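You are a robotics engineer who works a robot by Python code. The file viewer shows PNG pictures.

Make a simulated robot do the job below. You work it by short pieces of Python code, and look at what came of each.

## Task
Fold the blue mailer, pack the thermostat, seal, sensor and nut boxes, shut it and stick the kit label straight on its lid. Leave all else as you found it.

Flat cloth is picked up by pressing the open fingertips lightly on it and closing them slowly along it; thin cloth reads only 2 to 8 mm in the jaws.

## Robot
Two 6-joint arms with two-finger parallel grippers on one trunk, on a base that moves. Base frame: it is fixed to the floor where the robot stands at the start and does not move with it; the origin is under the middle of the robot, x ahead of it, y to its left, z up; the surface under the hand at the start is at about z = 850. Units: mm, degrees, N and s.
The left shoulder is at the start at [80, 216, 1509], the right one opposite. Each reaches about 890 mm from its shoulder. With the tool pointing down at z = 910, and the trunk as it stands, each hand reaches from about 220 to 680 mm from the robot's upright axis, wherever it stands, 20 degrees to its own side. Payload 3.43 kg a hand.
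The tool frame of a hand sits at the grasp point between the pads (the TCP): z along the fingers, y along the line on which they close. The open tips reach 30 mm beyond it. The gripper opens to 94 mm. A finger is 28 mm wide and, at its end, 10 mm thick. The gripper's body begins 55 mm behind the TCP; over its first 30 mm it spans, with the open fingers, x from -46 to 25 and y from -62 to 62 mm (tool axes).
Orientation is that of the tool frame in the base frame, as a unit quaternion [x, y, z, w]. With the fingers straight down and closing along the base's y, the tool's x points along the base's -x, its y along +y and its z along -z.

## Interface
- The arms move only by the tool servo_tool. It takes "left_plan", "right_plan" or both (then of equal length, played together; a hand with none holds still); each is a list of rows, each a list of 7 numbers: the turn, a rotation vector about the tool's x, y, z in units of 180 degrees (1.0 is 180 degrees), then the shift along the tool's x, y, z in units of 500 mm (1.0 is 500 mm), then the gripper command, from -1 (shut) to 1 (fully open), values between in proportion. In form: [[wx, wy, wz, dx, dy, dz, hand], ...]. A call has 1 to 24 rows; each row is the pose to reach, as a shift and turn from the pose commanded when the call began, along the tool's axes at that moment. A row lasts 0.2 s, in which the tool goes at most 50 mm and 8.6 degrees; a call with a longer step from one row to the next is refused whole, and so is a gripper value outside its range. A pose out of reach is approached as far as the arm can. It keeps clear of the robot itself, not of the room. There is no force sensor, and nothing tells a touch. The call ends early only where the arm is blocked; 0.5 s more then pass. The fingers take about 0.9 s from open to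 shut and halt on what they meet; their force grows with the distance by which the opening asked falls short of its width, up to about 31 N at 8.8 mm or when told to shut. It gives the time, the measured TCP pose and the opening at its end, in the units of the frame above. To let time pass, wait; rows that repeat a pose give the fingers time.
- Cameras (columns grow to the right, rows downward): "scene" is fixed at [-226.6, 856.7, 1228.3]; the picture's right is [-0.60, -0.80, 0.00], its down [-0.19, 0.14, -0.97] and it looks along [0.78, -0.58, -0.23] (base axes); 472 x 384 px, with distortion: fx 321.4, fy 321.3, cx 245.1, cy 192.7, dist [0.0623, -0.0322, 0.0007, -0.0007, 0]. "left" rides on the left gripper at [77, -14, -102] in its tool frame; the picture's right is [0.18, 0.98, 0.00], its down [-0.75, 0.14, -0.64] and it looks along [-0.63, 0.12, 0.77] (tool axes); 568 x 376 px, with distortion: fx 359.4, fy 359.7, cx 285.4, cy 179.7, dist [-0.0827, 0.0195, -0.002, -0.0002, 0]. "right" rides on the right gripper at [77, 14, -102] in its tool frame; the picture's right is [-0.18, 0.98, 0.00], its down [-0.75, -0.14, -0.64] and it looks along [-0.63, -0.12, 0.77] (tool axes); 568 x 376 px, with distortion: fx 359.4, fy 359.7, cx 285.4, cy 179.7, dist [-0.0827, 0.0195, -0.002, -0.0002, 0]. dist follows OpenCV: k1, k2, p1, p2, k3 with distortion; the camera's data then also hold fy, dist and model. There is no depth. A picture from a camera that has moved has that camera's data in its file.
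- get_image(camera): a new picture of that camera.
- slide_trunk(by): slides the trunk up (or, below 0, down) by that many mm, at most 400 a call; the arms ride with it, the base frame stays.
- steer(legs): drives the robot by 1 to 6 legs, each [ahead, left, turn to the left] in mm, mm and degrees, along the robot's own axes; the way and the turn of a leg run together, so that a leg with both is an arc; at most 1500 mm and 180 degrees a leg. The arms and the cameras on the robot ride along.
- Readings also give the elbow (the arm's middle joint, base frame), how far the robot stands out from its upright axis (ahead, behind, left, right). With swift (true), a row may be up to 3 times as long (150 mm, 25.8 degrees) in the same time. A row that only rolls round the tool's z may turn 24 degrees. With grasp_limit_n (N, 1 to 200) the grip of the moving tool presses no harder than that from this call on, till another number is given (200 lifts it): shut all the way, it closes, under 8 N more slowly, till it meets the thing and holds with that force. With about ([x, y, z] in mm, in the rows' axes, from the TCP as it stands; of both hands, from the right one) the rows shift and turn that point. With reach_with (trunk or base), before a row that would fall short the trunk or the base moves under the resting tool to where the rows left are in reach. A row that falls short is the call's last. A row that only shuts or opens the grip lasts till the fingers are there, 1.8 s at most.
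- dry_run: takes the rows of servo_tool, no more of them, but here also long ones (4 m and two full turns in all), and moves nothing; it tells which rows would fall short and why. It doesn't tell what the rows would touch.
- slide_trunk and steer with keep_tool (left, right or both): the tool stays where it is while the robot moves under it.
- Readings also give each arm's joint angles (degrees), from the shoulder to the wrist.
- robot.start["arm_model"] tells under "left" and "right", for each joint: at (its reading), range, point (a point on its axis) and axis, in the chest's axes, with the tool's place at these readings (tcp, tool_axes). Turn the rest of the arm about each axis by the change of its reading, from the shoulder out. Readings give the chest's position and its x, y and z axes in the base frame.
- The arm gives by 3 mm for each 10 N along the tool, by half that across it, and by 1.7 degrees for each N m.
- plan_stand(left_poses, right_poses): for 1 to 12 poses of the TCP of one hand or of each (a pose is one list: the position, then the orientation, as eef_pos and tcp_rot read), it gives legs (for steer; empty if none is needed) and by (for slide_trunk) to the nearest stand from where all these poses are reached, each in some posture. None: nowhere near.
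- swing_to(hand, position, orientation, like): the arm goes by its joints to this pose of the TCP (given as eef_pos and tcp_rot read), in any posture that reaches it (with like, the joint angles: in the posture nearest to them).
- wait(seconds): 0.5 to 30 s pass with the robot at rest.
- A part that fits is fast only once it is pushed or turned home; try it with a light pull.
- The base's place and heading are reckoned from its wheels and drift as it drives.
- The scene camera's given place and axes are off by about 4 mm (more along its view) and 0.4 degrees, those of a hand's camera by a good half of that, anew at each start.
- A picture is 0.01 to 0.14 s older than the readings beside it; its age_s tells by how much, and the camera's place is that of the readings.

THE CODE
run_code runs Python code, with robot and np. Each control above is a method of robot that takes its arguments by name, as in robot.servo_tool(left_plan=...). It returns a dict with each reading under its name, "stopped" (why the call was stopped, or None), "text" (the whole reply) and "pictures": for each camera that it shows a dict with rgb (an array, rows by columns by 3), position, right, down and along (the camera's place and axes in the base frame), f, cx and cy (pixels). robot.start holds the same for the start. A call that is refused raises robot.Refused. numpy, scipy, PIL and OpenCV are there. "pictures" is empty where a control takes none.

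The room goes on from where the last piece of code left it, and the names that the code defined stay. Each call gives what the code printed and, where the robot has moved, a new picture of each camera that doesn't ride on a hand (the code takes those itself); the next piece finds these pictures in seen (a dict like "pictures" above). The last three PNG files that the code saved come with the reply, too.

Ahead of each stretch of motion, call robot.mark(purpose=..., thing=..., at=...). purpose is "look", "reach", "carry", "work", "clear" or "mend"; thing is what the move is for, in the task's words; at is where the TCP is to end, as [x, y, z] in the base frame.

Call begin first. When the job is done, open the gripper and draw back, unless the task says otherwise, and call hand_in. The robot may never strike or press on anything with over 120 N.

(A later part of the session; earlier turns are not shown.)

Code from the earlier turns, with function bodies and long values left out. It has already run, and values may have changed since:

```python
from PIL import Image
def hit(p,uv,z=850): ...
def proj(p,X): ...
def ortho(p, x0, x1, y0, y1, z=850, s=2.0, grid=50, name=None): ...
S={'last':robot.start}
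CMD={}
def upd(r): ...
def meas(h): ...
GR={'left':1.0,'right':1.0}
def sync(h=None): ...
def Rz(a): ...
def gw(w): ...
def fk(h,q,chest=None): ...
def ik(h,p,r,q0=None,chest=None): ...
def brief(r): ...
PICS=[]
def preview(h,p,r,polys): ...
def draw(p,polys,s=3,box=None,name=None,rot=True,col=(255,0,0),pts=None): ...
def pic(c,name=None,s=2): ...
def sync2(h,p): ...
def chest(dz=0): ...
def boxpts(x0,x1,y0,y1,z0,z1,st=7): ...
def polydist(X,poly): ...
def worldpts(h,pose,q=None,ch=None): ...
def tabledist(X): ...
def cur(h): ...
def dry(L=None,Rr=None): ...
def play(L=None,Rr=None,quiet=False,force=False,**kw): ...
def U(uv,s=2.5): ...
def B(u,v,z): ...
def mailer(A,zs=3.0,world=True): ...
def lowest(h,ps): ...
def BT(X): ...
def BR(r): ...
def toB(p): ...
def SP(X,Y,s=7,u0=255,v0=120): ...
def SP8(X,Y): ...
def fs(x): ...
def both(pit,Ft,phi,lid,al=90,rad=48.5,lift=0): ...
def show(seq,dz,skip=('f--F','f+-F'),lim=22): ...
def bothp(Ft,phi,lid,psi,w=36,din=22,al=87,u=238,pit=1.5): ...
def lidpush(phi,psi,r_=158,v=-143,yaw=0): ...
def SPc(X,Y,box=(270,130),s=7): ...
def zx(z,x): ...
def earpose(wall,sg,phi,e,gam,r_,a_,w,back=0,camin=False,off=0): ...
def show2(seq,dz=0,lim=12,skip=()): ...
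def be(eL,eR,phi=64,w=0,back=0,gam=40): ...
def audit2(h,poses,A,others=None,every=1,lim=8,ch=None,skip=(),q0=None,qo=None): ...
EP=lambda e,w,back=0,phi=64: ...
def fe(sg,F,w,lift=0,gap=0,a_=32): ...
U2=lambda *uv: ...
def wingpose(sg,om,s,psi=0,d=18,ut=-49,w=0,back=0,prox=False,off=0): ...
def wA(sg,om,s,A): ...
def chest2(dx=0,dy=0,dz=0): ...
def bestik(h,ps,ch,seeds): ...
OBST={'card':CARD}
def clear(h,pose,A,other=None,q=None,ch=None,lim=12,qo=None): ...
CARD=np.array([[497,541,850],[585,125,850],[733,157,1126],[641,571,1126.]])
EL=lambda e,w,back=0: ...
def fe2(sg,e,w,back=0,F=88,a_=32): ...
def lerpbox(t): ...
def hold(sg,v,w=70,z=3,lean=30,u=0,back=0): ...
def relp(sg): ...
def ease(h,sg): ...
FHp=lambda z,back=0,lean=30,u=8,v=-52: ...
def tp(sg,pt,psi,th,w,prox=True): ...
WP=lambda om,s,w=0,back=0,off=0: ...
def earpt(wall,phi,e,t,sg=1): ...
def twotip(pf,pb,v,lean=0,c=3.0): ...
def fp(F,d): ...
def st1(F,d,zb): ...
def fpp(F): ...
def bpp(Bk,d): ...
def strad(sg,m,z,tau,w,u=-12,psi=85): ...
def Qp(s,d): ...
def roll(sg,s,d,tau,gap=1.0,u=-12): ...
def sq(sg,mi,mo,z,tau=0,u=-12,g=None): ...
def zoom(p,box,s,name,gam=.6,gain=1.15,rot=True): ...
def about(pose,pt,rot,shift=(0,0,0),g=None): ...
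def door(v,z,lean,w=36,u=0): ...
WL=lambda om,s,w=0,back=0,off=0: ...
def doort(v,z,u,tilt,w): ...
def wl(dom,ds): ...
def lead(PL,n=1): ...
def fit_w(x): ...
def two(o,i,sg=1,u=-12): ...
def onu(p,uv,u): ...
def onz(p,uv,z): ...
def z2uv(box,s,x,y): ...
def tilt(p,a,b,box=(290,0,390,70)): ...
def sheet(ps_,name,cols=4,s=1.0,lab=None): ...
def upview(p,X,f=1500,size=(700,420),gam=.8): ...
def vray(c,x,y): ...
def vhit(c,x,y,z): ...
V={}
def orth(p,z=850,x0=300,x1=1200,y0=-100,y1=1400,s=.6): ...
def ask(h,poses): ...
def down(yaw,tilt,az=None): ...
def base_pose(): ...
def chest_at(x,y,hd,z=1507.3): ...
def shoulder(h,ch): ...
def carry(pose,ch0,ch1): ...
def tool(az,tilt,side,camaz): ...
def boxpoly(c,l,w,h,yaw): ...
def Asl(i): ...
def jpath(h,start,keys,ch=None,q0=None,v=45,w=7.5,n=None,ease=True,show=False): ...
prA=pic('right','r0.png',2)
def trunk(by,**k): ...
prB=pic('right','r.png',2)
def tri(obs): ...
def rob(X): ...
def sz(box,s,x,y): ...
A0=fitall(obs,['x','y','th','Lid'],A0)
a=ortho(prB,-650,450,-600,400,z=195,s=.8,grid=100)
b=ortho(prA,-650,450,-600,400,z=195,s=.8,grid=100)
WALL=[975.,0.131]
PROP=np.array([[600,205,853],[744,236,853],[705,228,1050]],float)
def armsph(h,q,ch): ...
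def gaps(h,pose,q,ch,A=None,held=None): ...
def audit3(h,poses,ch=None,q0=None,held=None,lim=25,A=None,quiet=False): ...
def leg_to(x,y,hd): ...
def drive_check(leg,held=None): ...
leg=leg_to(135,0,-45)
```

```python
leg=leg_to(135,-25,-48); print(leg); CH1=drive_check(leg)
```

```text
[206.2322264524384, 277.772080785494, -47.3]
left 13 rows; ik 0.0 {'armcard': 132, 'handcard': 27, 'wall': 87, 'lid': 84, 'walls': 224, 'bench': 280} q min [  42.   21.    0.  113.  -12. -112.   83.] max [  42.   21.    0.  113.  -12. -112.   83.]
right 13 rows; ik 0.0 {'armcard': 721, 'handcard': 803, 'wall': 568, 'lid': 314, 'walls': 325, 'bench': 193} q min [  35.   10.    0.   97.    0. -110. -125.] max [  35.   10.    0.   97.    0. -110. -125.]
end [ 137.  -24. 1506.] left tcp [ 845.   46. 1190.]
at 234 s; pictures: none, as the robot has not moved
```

```python
def drive(legs,**k):
    c0=chest(); r=robot.steer(legs=legs,**k); upd(r); c1=chest()
    for h in ('left','right'):
        if k.get('keep_tool') not in (h,'both'): CMD[h]=carry(CMD[h],c0,c1)
    print('base',base_pose(),'t',r['time'],'stopped',r['stopped'])
    if r['stopped']: print(r['text'])
    return r
robot.mark(purpose='reach',thing='yellow item box',at=[845,46,1190])
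r=drive([leg]); brief(r)
pl=pic('left','l.png',2.5); ps=pic('scene'); pr=pic('right','r.png',2)
sync2('left',pl); sync('right')
```

```text
base [140.  -20.5 -48.1] t 236.3 stopped None
t=236.3 stop=None
 l [ 845.2   48.5 1192.6] w=57.2 err=[-1.8  0.1 -4.3] 0.2deg q=[  42.   21.    0.  114.  -12. -112.   83.]
 r [  75.2 -620.3 1009.6] w=80.5 err=[-1.9  0.2  0.4] 0.2deg q=[  35.   10.    0.   98.    0. -110. -125.]
reading vs picture [-0.1 -1.4 -0.5] [-0.1  0.1 -0.1]
at 236 s; pictures: scene, l.png, r.png
```

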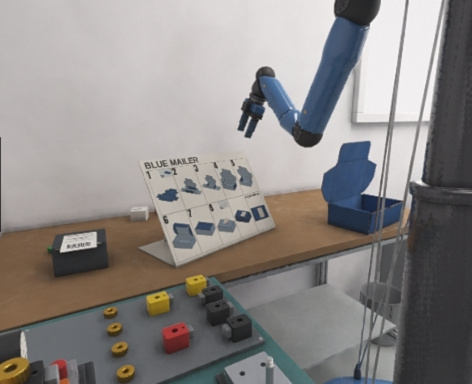

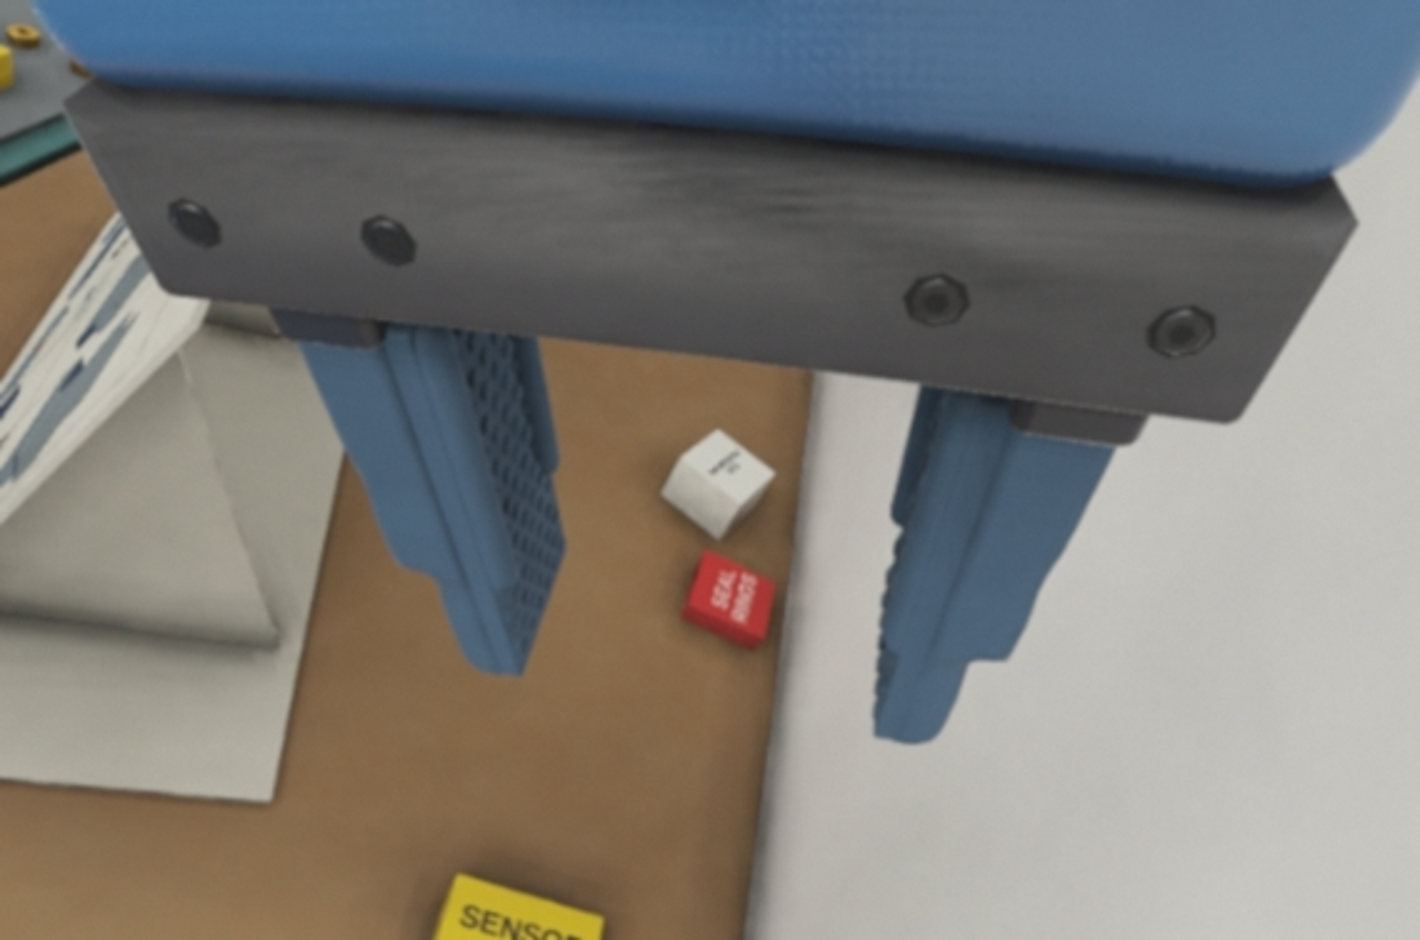

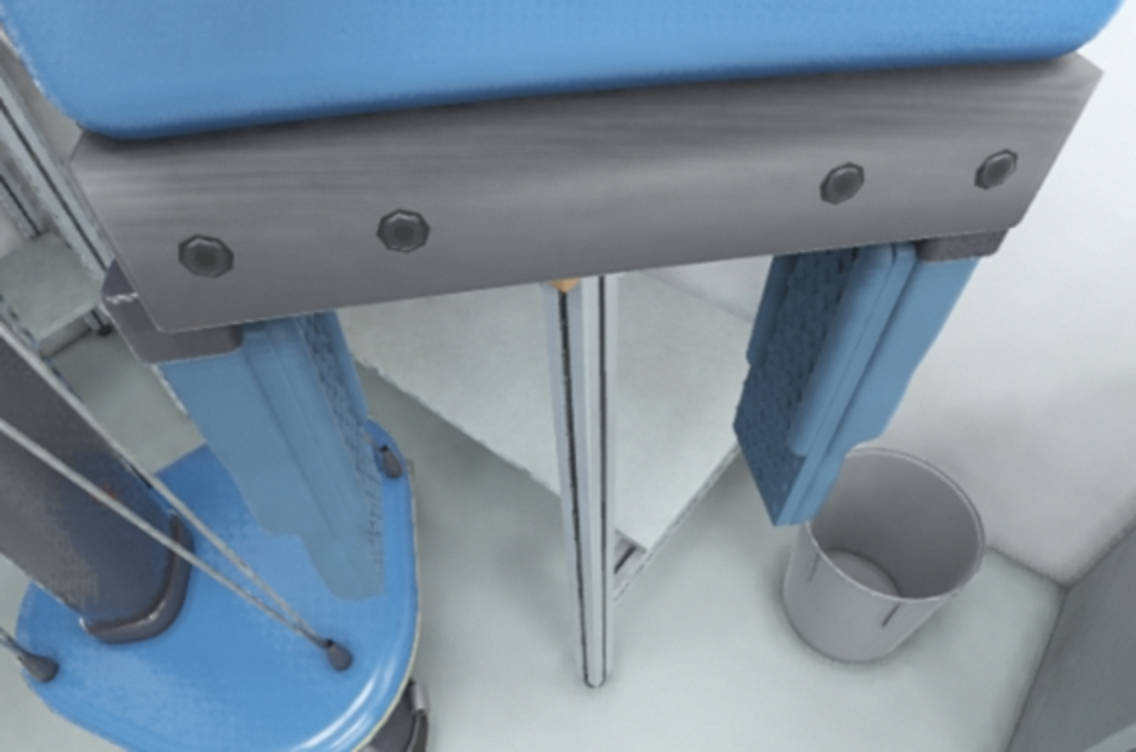

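```python
pY1=pl
ortho(pl,560,1120,-20,700,z=850,s=1.7,grid=100,name='o.png')
im,c=upview(pl,hit(pl,U((720,470)),890)[0],3500,(500,400)); im2,c=upview(pl,hit(pl,U((730,595)),865)[0],3500,(500,400))
Image.fromarray(np.hstack([im,im2])).save('a.png')
print('foot',np.round(hit(pl,U((272,801)),853)),'prop',np.round(hit(pl,U((278,645)),853)))
print('wall',[np.round(hit(pl,U(x),850)[0][:2]).tolist() for x in [(812,380),(783,640),(748,930)]])
print('yellow top',np.round(hit(pl,U((458,873)),878)),np.round(hit(pl,U((604,917)),878)))
```

```text
foot [[774. 157. 853.]] prop [[748. 238. 853.]]
wall [[1092.0, 690.0], [1046.0, 350.0], [1018.0, 148.0]]
yellow top [[862. 133. 878.]] [[931. 128. 878.]]
at 236 s; pictures: o.png, a.png
```

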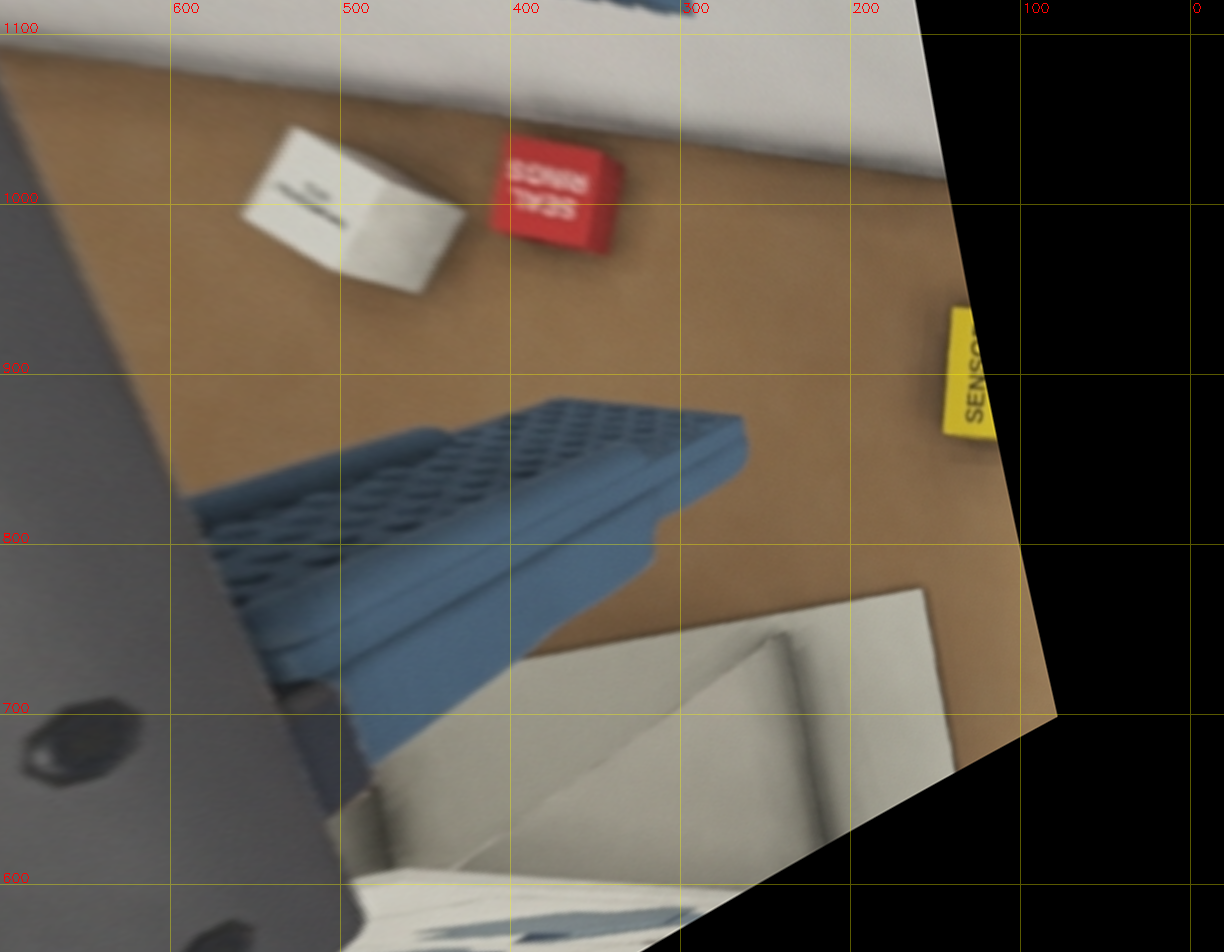

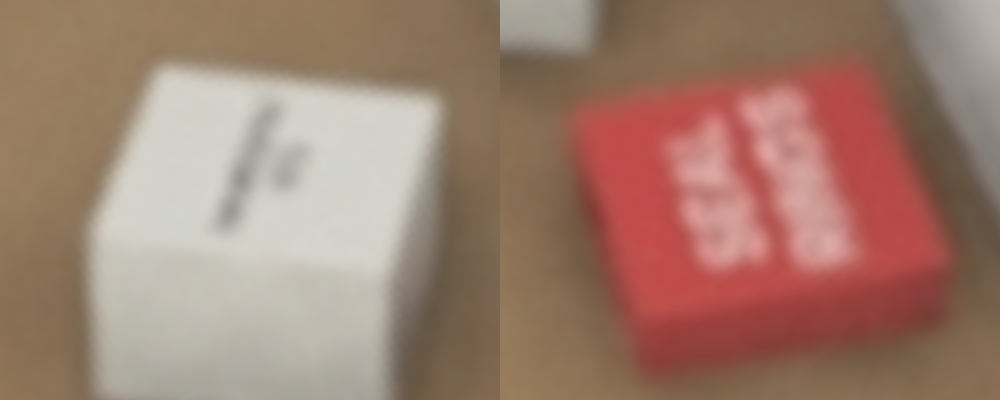

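```python
print('28: bottom right',np.round(vhit(V[(28,2)],97,422,851)),'70:',np.round(vhit(V[(70,2)],267,368,851)))
print('foot right edge now',np.round(hit(pl,U((2,781)),853)),'foot back edge',np.round(hit(pl,U((346,458)),853)))
draw(ps,[OBST['card']],5,(120,130,300,280),'s2.png',rot=False)
draw(pl,[OBST['card'],OBST['card']+[8,8,0]],2.5,None,'l.png')
# where the hand shows in the fixed camera against its reading
m=meas('left'); w=57.2
fing=[m[0]+m[1].apply([[14,s*w/2,30],[-14,s*w/2,30],[-14,s*w/2,-55],[14,s*w/2,-55]]) for s in (1,-1)]
C,Rd=armsph('left',S['last']['left_joint angles'],None)
def circ(p,c,r_):
    a=c-p['position']; a/=np.linalg.norm(a); e1=np.cross(a,[0,0,1.]); e1/=np.linalg.norm(e1); e2=np.cross(a,e1); t=np.linspace(0,2*np.pi,12,endpoint=False)
    return c+r_*(np.cos(t)[:,None]*e1+np.sin(t)[:,None]*e2)
draw(ps,fing+[circ(ps,C[i],Rd[i]) for i in (12,25,49,62,74)],7,(220,20,380,160),'s3.png',rot=False);
```

```text
28: bottom right [584. 119. 851.] 70: [588. 120. 851.]
foot right edge now [[668. 136. 853.]] foot back edge [[736. 384. 853.]]
at 236 s; pictures: s2.png, l.png, s3.png
```

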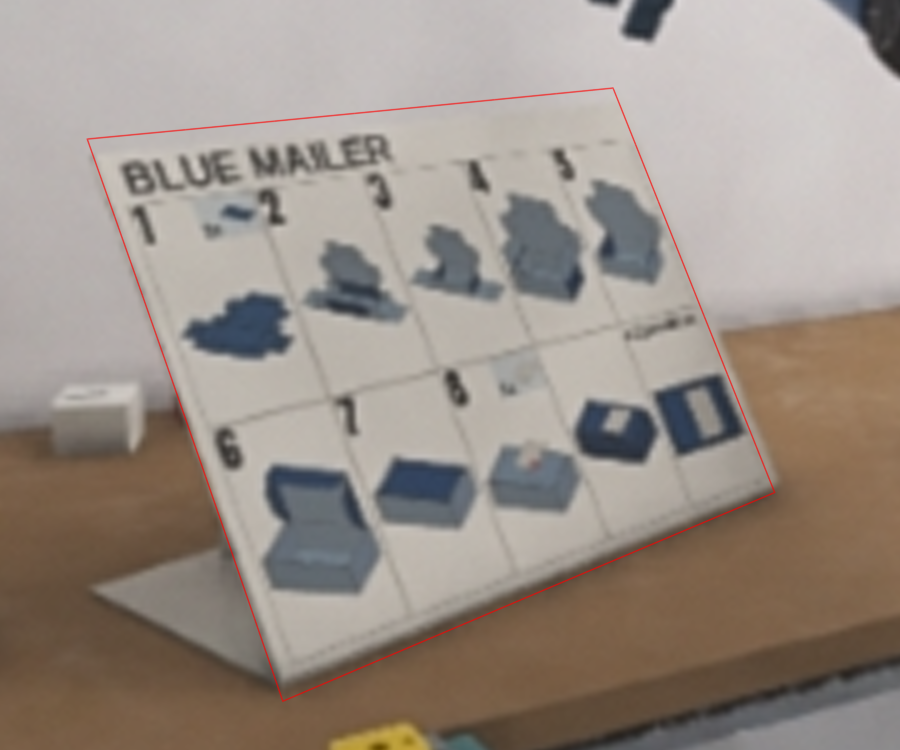

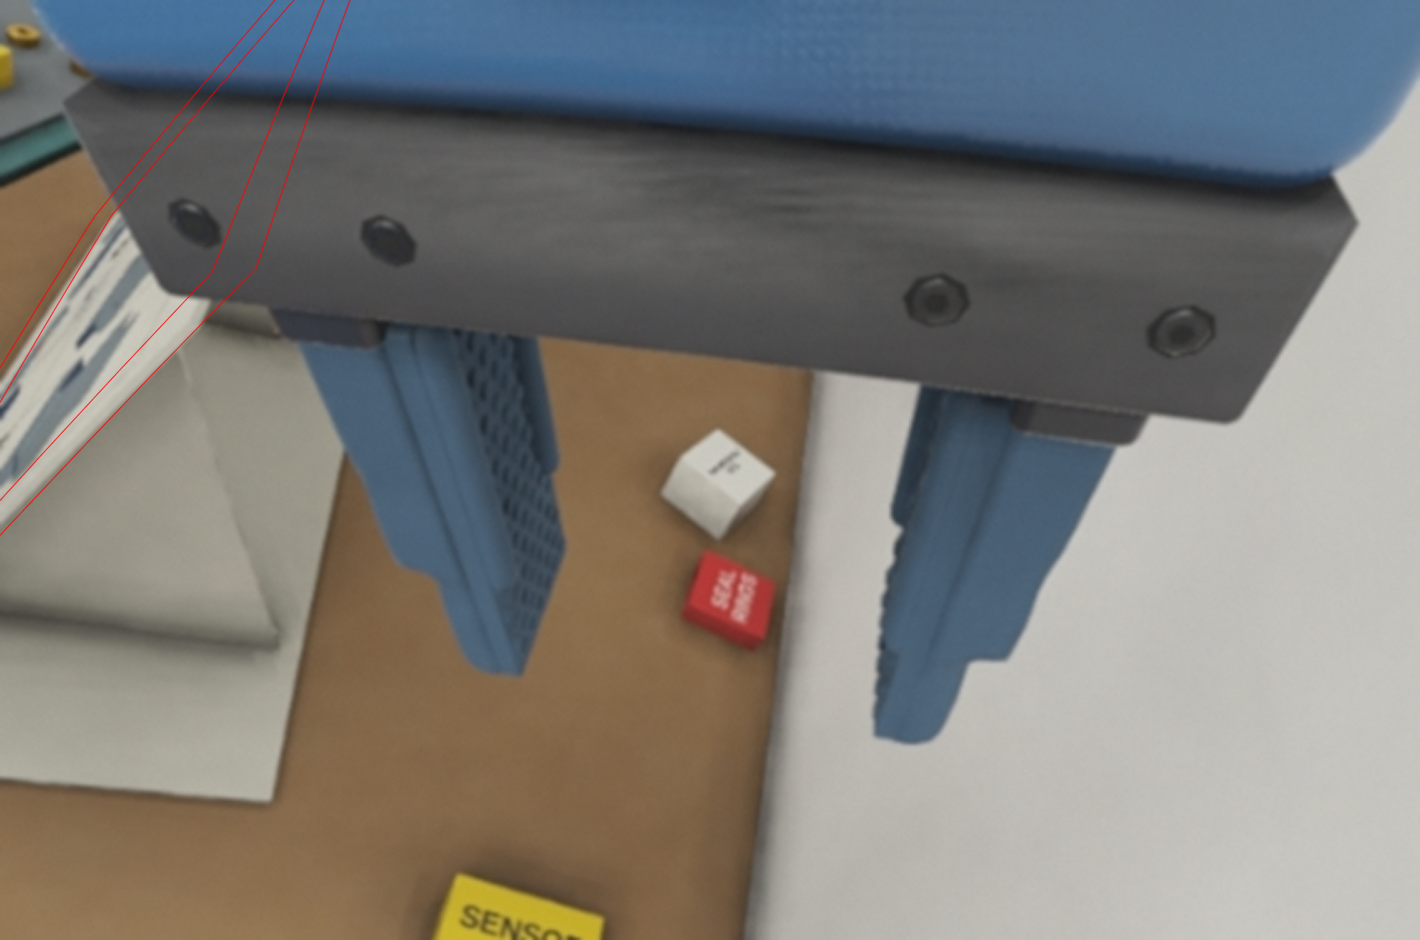

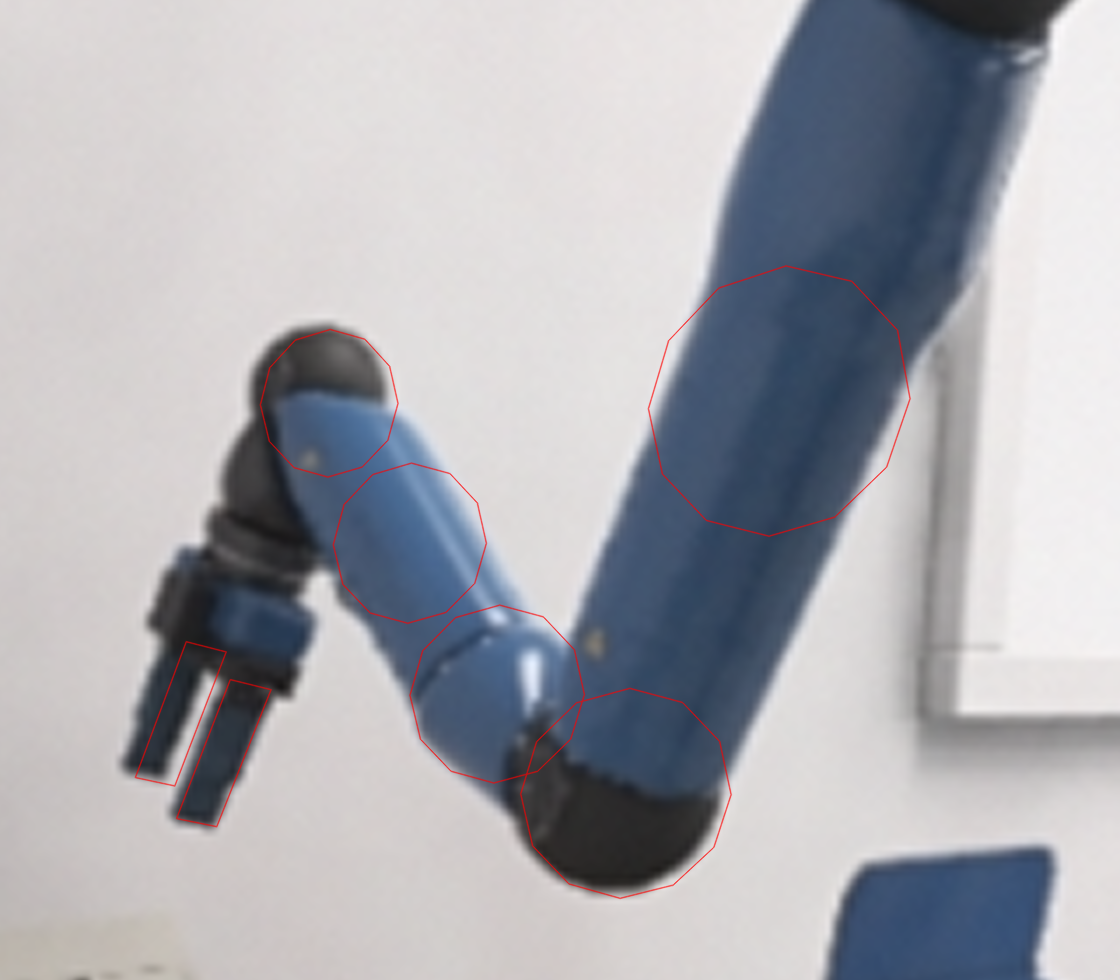

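```python
OBST['card']=np.array(CARD,float)+[8,4,0]; WALL[:]=[999.,.135]
ITP=boxpoly((896,112),70,36,28,-4)+boxpoly((1005,365),55,55,15,-8)+boxpoly((985,465),55,55,40,-28)+boxpoly((790,400),100,200,1,10)+boxpoly((820,720),160,140,1,-15)
ims=[]
for P_,tl,sd,ca in [((865,75,1090),15,10,-130),((865,75,1090),15,5,-140),((868,80,1040),12,10,-135),((860,70,1120),17,10,-125)]:
    rr=tool(3,tl,sd,ca); q,e=ik('left',np.array(P_,float),rr); print(np.round(q),round(e,1),{k:int(v) for k,v in gaps('left',(np.array(P_,float),rr,gw(58)),q,None).items()})
    ims.append(preview('left',P_,rr,ITP))
Image.fromarray(np.vstack([np.hstack(ims[:2]),np.hstack(ims[2:])])).save('a.png')
```

```text
[  45.   21.    0.   95.  -12. -102.   50.] 0.0 {'armcard': 119, 'handcard': 85, 'wall': 79, 'lid': 95, 'walls': 229, 'bench': 204}
[  47.   20.    0.   96.   -6. -102.   40.] 0.0 {'armcard': 112, 'handcard': 79, 'wall': 81, 'lid': 100, 'walls': 231, 'bench': 204}
[ 45.  21.   0.  86. -11. -96.  46.] 0.0 {'armcard': 99, 'handcard': 84, 'wall': 73, 'lid': 97, 'walls': 230, 'bench': 156}
[  44.   21.    0.  100.  -12. -105.   56.] 0.0 {'armcard': 132, 'handcard': 91, 'wall': 87, 'lid': 93, 'walls': 228, 'bench': 232}
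at 236 s; pictures: a.png
```

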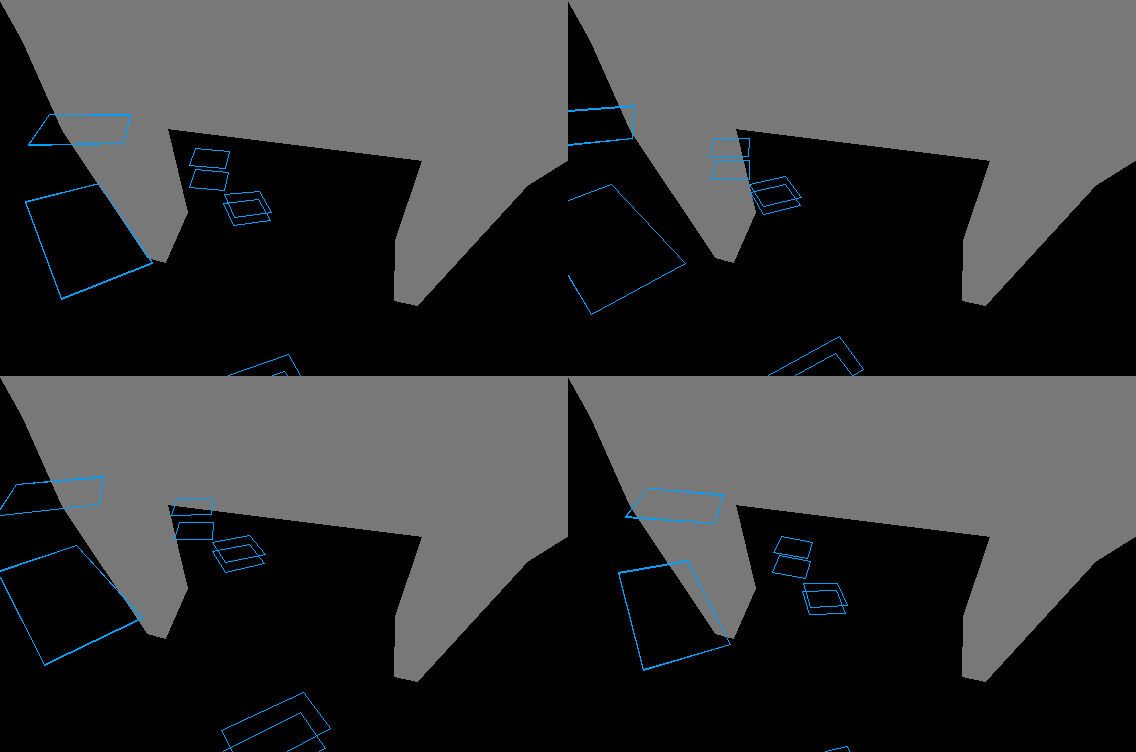

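```python
K=(np.array([868.,78,1035]),tool(3,12,8,-140),gw(58))
PL=jpath('left',cur('left'),[K])
audit3('left',PL)
robot.mark(purpose='reach',thing='sensor box',at=K[0].tolist())
r=play(PL)
pl=pic('left','l.png',2.5); pY2=pl
ortho(pl,560,1120,-20,950,z=850,s=1.3,grid=100,name='o.png');
```

```text
left 8 rows; ik 0.0 {'armcard': 94, 'handcard': 81, 'wall': 73, 'lid': 89, 'walls': 227, 'bench': 151} q min [  42.   21.    0.   86.  -12. -111.   41.] max [ 46.  21.   0. 112.  -9. -95.  80.]
dry: every row is in reach 
t=238.3 stop=None
 l [ 868.7   77.1 1033.3] w=57.2 err=[ 0.7 -0.9 -1.7] 0.3deg q=[ 46.  20.   0.  86.  -9. -95.  41.]
 r [  78.3 -619.7 1010.5] w=80.5 err=[3.1 0.6 0.9] 0.1deg q=[  35.   10.    0.   98.    0. -110. -125.]
at 238 s; pictures: scene, l.png, o.png
```

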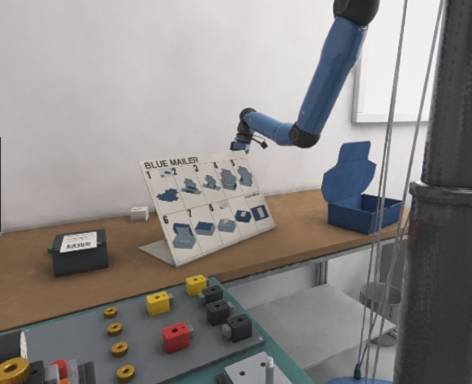

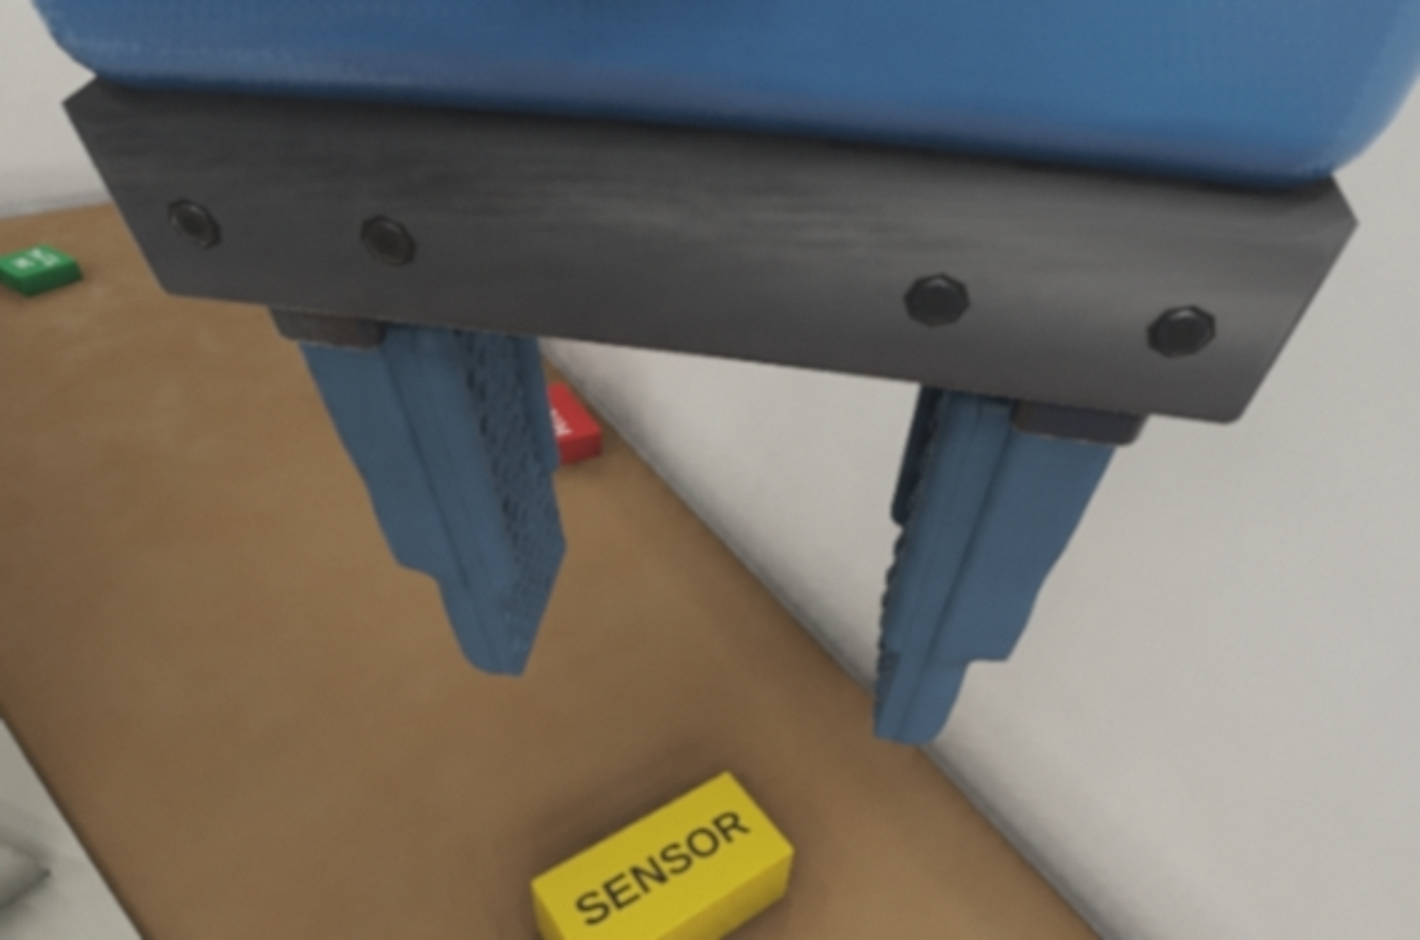

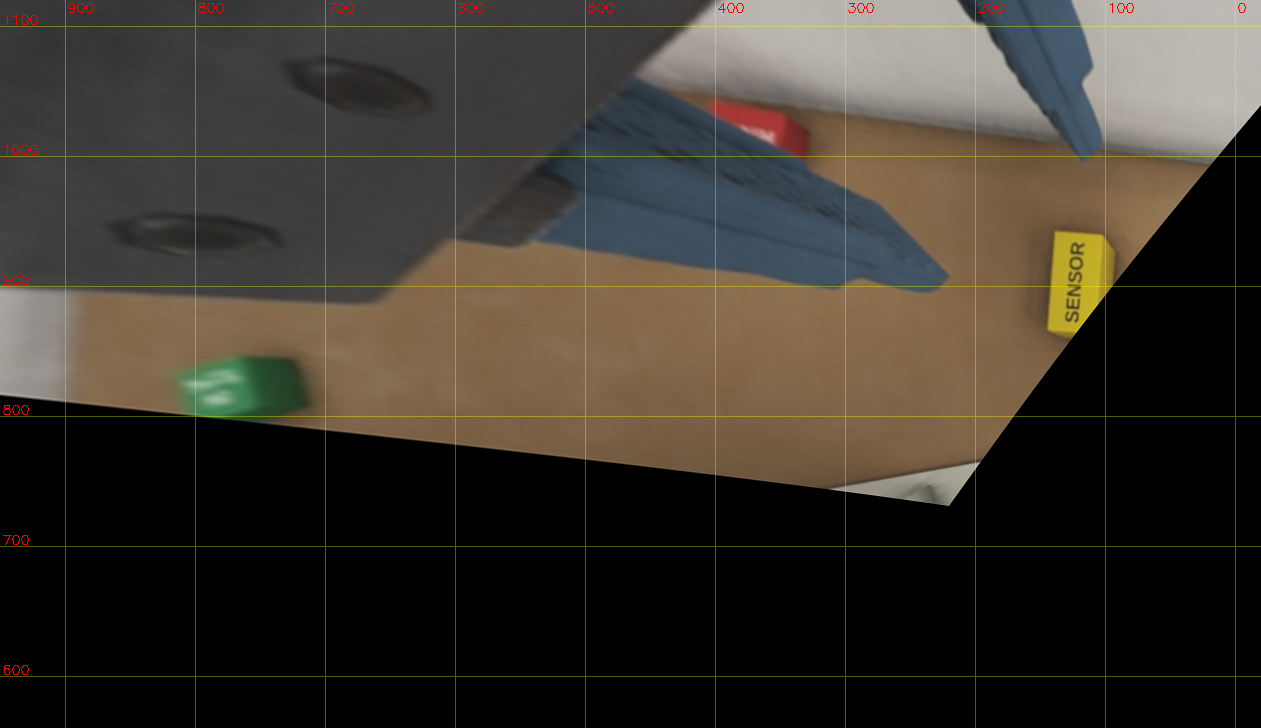

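```python
for a,b in [((458,873),(531,882)),((604,917),(727,771))]: print(tri([(pY1,U(a)),(pY2,U(b))]))
for z in (872,876,880): print(z,[np.round(hit(pY2,U(x),z)[0][:2],1).tolist() for x in [(531,882),(727,771),(795,850)]])
print('bottom',np.round(hit(pY2,U((787,893)),850)))
print('green',[np.round(hit(pY2,U(x),850)[0][:2]).tolist() for x in [(28,296),(81,278)]],[np.round(hit(pY2,U(x),866)[0][:2]).tolist() for x in [(22,276),(77,261),(48,244),(-5,257)]])
im,c=upview(pY2,(825,740,860),5000,(600,400)); Image.fromarray(im).save('a.png')
```

```text
Traceback (most recent call last):
  File "code196", line 2, in <module>
    for a,b in [((458,873),(531,882)),((604,917),(727,771))]: print(tri([(pY1,U(a)),(pY2,U(b))]))
                                                                    ~~~^^^^^^^^^^^^^^^^^^^^^^^^^
  File "code186", line 5, in tri
    d=ray(p,uv)[0]; d=d/np.linalg.norm(d); M=np.eye(3)-np.outer(d,d); A+=M; b+=M@p['position']
      ~~~^^^^^^
  File "code2", line 7, in ray
    n=cv2.undistortPointsIter(uv,K(p),np.array(p['dist']),None,None,(3,50,1e-9)).reshape(-1,2)
                                 ~^^^
TypeError: 'tuple' object is not callable
at 238 s; pictures: none, as the robot has not moved
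```

```python
def K(p): return np.array([[p['f'],0,p['cx']],[0,p['fy'],p['cy']],[0,0,1.]])
print(np.round(proj(pY2,hit(pY2,np.array([[100.,50.]]),850)),2))
for a,b in [((458,873),(531,882)),((604,917),(727,771))]: print(tri([(pY1,U(a)),(pY2,U(b))]))
for z in (872,876,880): print(z,[np.round(hit(pY2,U(x),z)[0][:2],1).tolist() for x in [(531,882),(727,771),(795,850)]])
print('bottom',np.round(hit(pY2,U((787,893)),850)))
print('green',[np.round(hit(pY2,U(x),850)[0][:2]).tolist() for x in [(28,296),(81,278)]],[np.round(hit(pY2,U(x),866)[0][:2]).tolist() for x in [(22,276),(77,261),(48,244),(-5,257)]])
im,c=upview(pY2,(825,740,860),5000,(600,400)); Image.fromarray(im).save('a.png')
```

```text
[[100.  50.]]
(array([866.3, 145.9, 847.4]), [0.6, 0.9])
(array([937.1, 134.9, 859. ]), [0.9, 1.3])
872 [[860.4, 132.0], [930.2, 127.0], [927.8, 93.1]]
876 [[859.4, 129.9], [928.0, 125.0], [925.6, 91.6]]
880 [[858.3, 127.8], [925.8, 122.9], [923.5, 90.1]]
bottom [[927.  92. 850.]]
green [[808.0, 713.0], [843.0, 726.0]] [[809.0, 709.0], [844.0, 716.0], [832.0, 763.0], [798.0, 758.0]]
at 238 s; pictures: a.png
```

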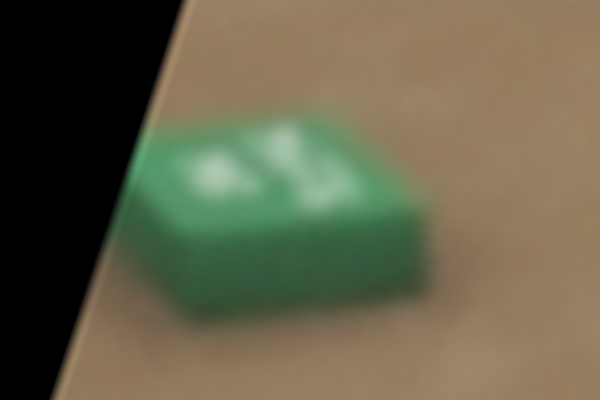

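```python
sync2('left',pl)
def grasp_pose(c,yaw,tilt_,ztip=855,w=58,along=0):
    rr=tool(yaw,tilt_,0,yaw+180); pt=np.array([c[0],c[1],ztip+9.])+Rz(yaw).apply([along,0,0])
    return (pt-rr.apply([0,0,21]),rr,gw(w))
GY=grasp_pose((892.8,111.2),-4,6,856)
pre=(GY[0]+[-5,-2,45],GY[1],GY[2])
PL=jpath('left',cur('left'),[pre,GY],v=35)
Q=audit3('left',PL,lim=30); print(np.round(Q[-1]),np.round(GY[0])); dry(PL,None)
```

```text
reading vs picture [ 0.5 -1.   0.5] [0.2 0.2 0.1]
   6 [885. 109. 937.]  {'armcard': 25} [ 27.  59. -80.]
   7 [890. 111. 903.]  {'armcard': 20, 'bench': 21} [ 31.  47. -71.]
   8 [891. 111. 886.]  {'armcard': 19, 'bench': 4} [ 33.  40. -66.]
left 9 rows; ik 0.0 {'armcard': 19, 'handcard': 61, 'wall': 74, 'lid': 100, 'walls': 231, 'bench': 4} q min [ 46.  20.   0.  40.  -8. -95.  -9.] max [ 53.  33.   0.  86.   1. -66.  37.]
[ 53.  33.   0.  40.   1. -66.  -9.] [891. 111. 886.]
dry: every row is in reach
at 238 s; pictures: scene
```

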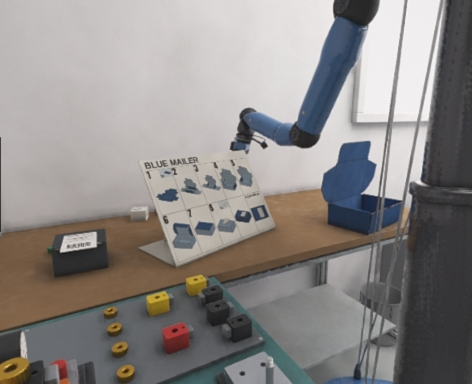

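```python
OBST['card']=np.array([[505,545,850],[593,121,850],[739,150,1123],[649,575,1123]],float)
def grasp_pose(c,yaw,tilt_,ztip=855,w=58,along=0,side=0):
    rr=tool(yaw,tilt_,side,yaw+180); pt=np.array([c[0],c[1],ztip+9.])+Rz(yaw).apply([along,0,0])
    return (pt-rr.apply([0,0,21]),rr,gw(w))
GY=grasp_pose((892.8,111.2),-4,4,857,side=5)
pre=(GY[0]+[-4,-4,45],GY[1],GY[2])
PL=jpath('left',cur('left'),[pre,GY],v=35)
Q=audit3('left',PL,lim=30); print(np.round(Q[-1]),np.round(GY[0]))
if min(gaps('left',k,q,None)['armcard'] for k,q in zip(PL,Q))>20:
    robot.mark(purpose='reach',thing='sensor box',at=GY[0].tolist())
    r=play(PL); pl=pic('left'); draw(pl,boxpoly((892.8,111.2),69,34,25,-4),2.5,None,'l.png')
```

```text
7 [891. 108. 904.]  {'armcard': 26, 'bench': 20} [ 32.  44. -72.]
   8 [891. 109. 887.]  {'armcard': 25, 'bench': 2} [ 34.  37. -67.]
left 9 rows; ik 0.0 {'armcard': 25, 'handcard': 67, 'wall': 74, 'lid': 99, 'walls': 230, 'bench': 2} q min [ 46.  20.   0.  37.  -9. -95.  -6.] max [ 51.  34.   0.  86.  -5. -67.  37.]
[ 51.  34.   0.  37.  -5. -67.  -5.] [891. 109. 887.]
dry: every row is in reach 
t=241.2 stop=None
 l [895.6 112.3 888.6] w=57.2 err=[4.4 2.8 1.7] 0.4deg q=[ 51.  35.   0.  36.  -5. -67.  -6.]
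 r [  78.6 -619.6 1010.5] w=80.5 err=[3.4 0.7 0.9] 0.2deg q=[  35.   10.    0.   98.    0. -110. -125.]
at 241 s; pictures: scene, l.png
```

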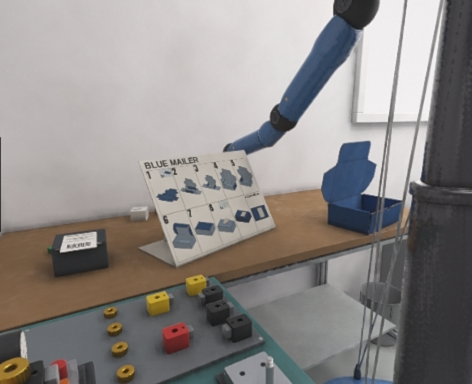

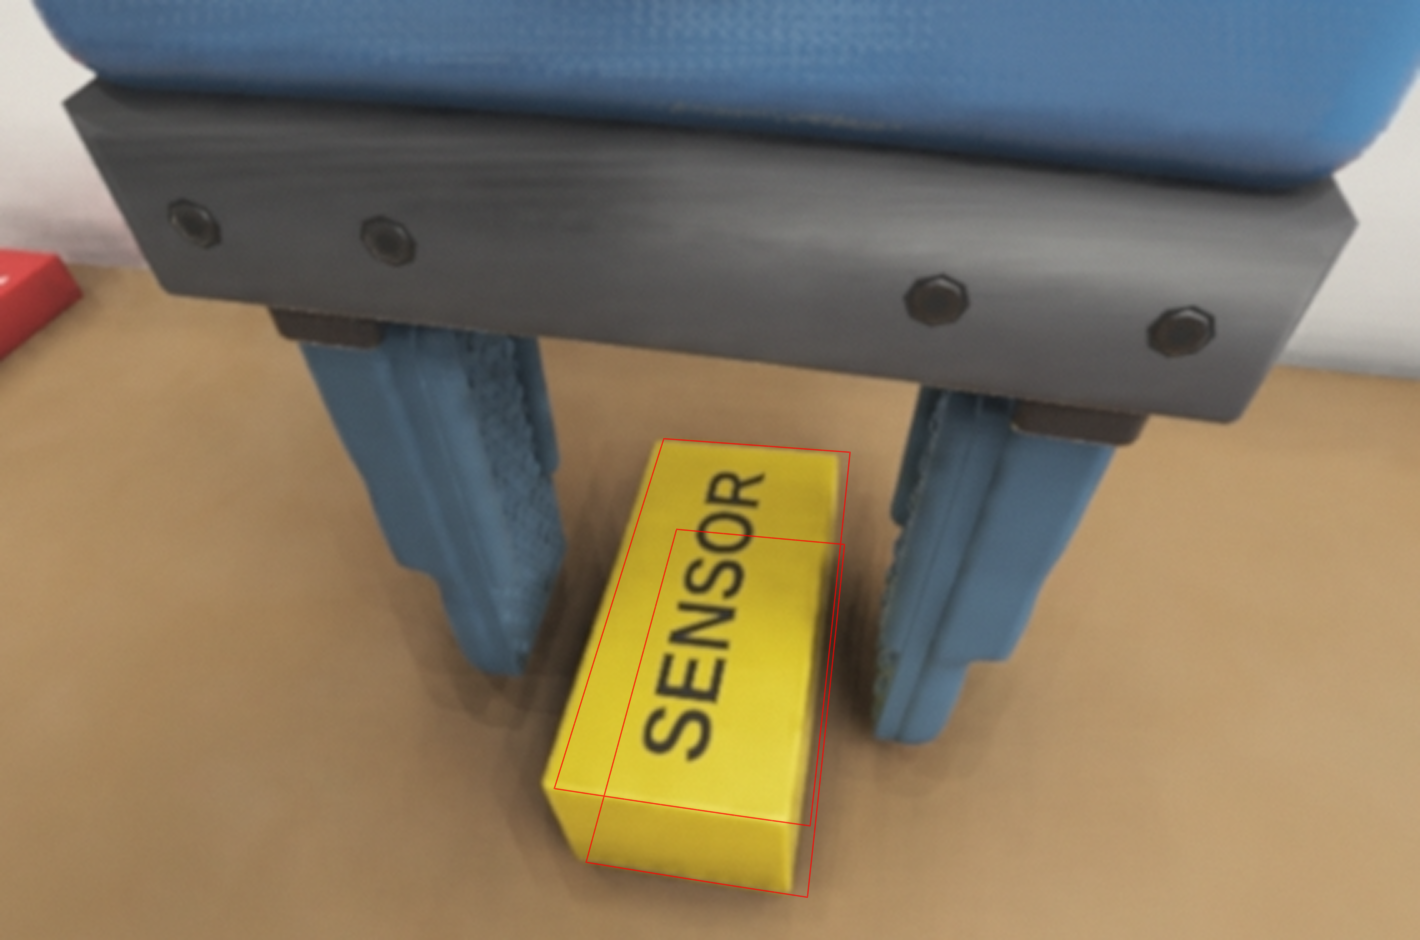

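```python
g0=cur('left')
robot.mark(purpose='reach',thing='sensor box',at=g0[0].tolist())
r=play([(g0[0],g0[1],-1.)],grasp_limit_n=15)
pl=pic('left'); m=meas('left')
HELD=boxpts(-35,35,-17,17,8,37,6)
up=[(g0[0]+[-5,-5,50],g0[1],-1.),('q',[28,24,0,112,0,-111,0],-1.)]
PL=jpath('left',cur('left'),up); Q=audit3('left',PL,held=HELD); print(np.round(PL[-1][0]))
if 28<r['left_gripper_width']<37:
    robot.mark(purpose='carry',thing='sensor box',at=PL[-1][0].tolist())
    r=play(PL); pl=pic('left','l.png',2); ps=pic('scene','s.png',2.5)
```

```text
dry: every row is in reach 
t=243.0 stop=None
 l [895.1 111.6 887.8] w=34.4 err=[3.9 2.1 0.9] 0.4deg q=[ 51.  35.   0.  37.  -4. -67.  -6.]
 r [  78.5 -619.6 1010.5] w=80.5 err=[3.3 0.7 0.9] 0.2deg q=[  35.   10.    0.   98.    0. -110. -125.]
   0 [887. 108. 908.]  {'bench': 17} [ 31.  47. -74.]
left 11 rows; ik 0.0 {'armcard': 27, 'handcard': 68, 'wall': 60, 'lid': 57, 'walls': 222, 'bench': 17} q min [  28.   24.    0.   47.   -5. -111.   -6.] max [ 51.  31.   0. 112.   0. -74.  -0.]
[ 837. -111. 1207.]
dry: every row is in reach 
t=245.8 stop=None
 l [ 835.6 -108.6 1208.8] w=34.3 err=[-1.3  1.9  1.7] 0.6deg q=[  28.   24.    0.  112.    0. -112.    0.]
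 r [  78.7 -619.4 1010.7] w=80.5 err=[3.5 0.9 1.1] 0.2deg q=[  35.   10.    0.   98.    0. -110. -125.]
at 246 s; pictures: scene, l.png, s.png
```

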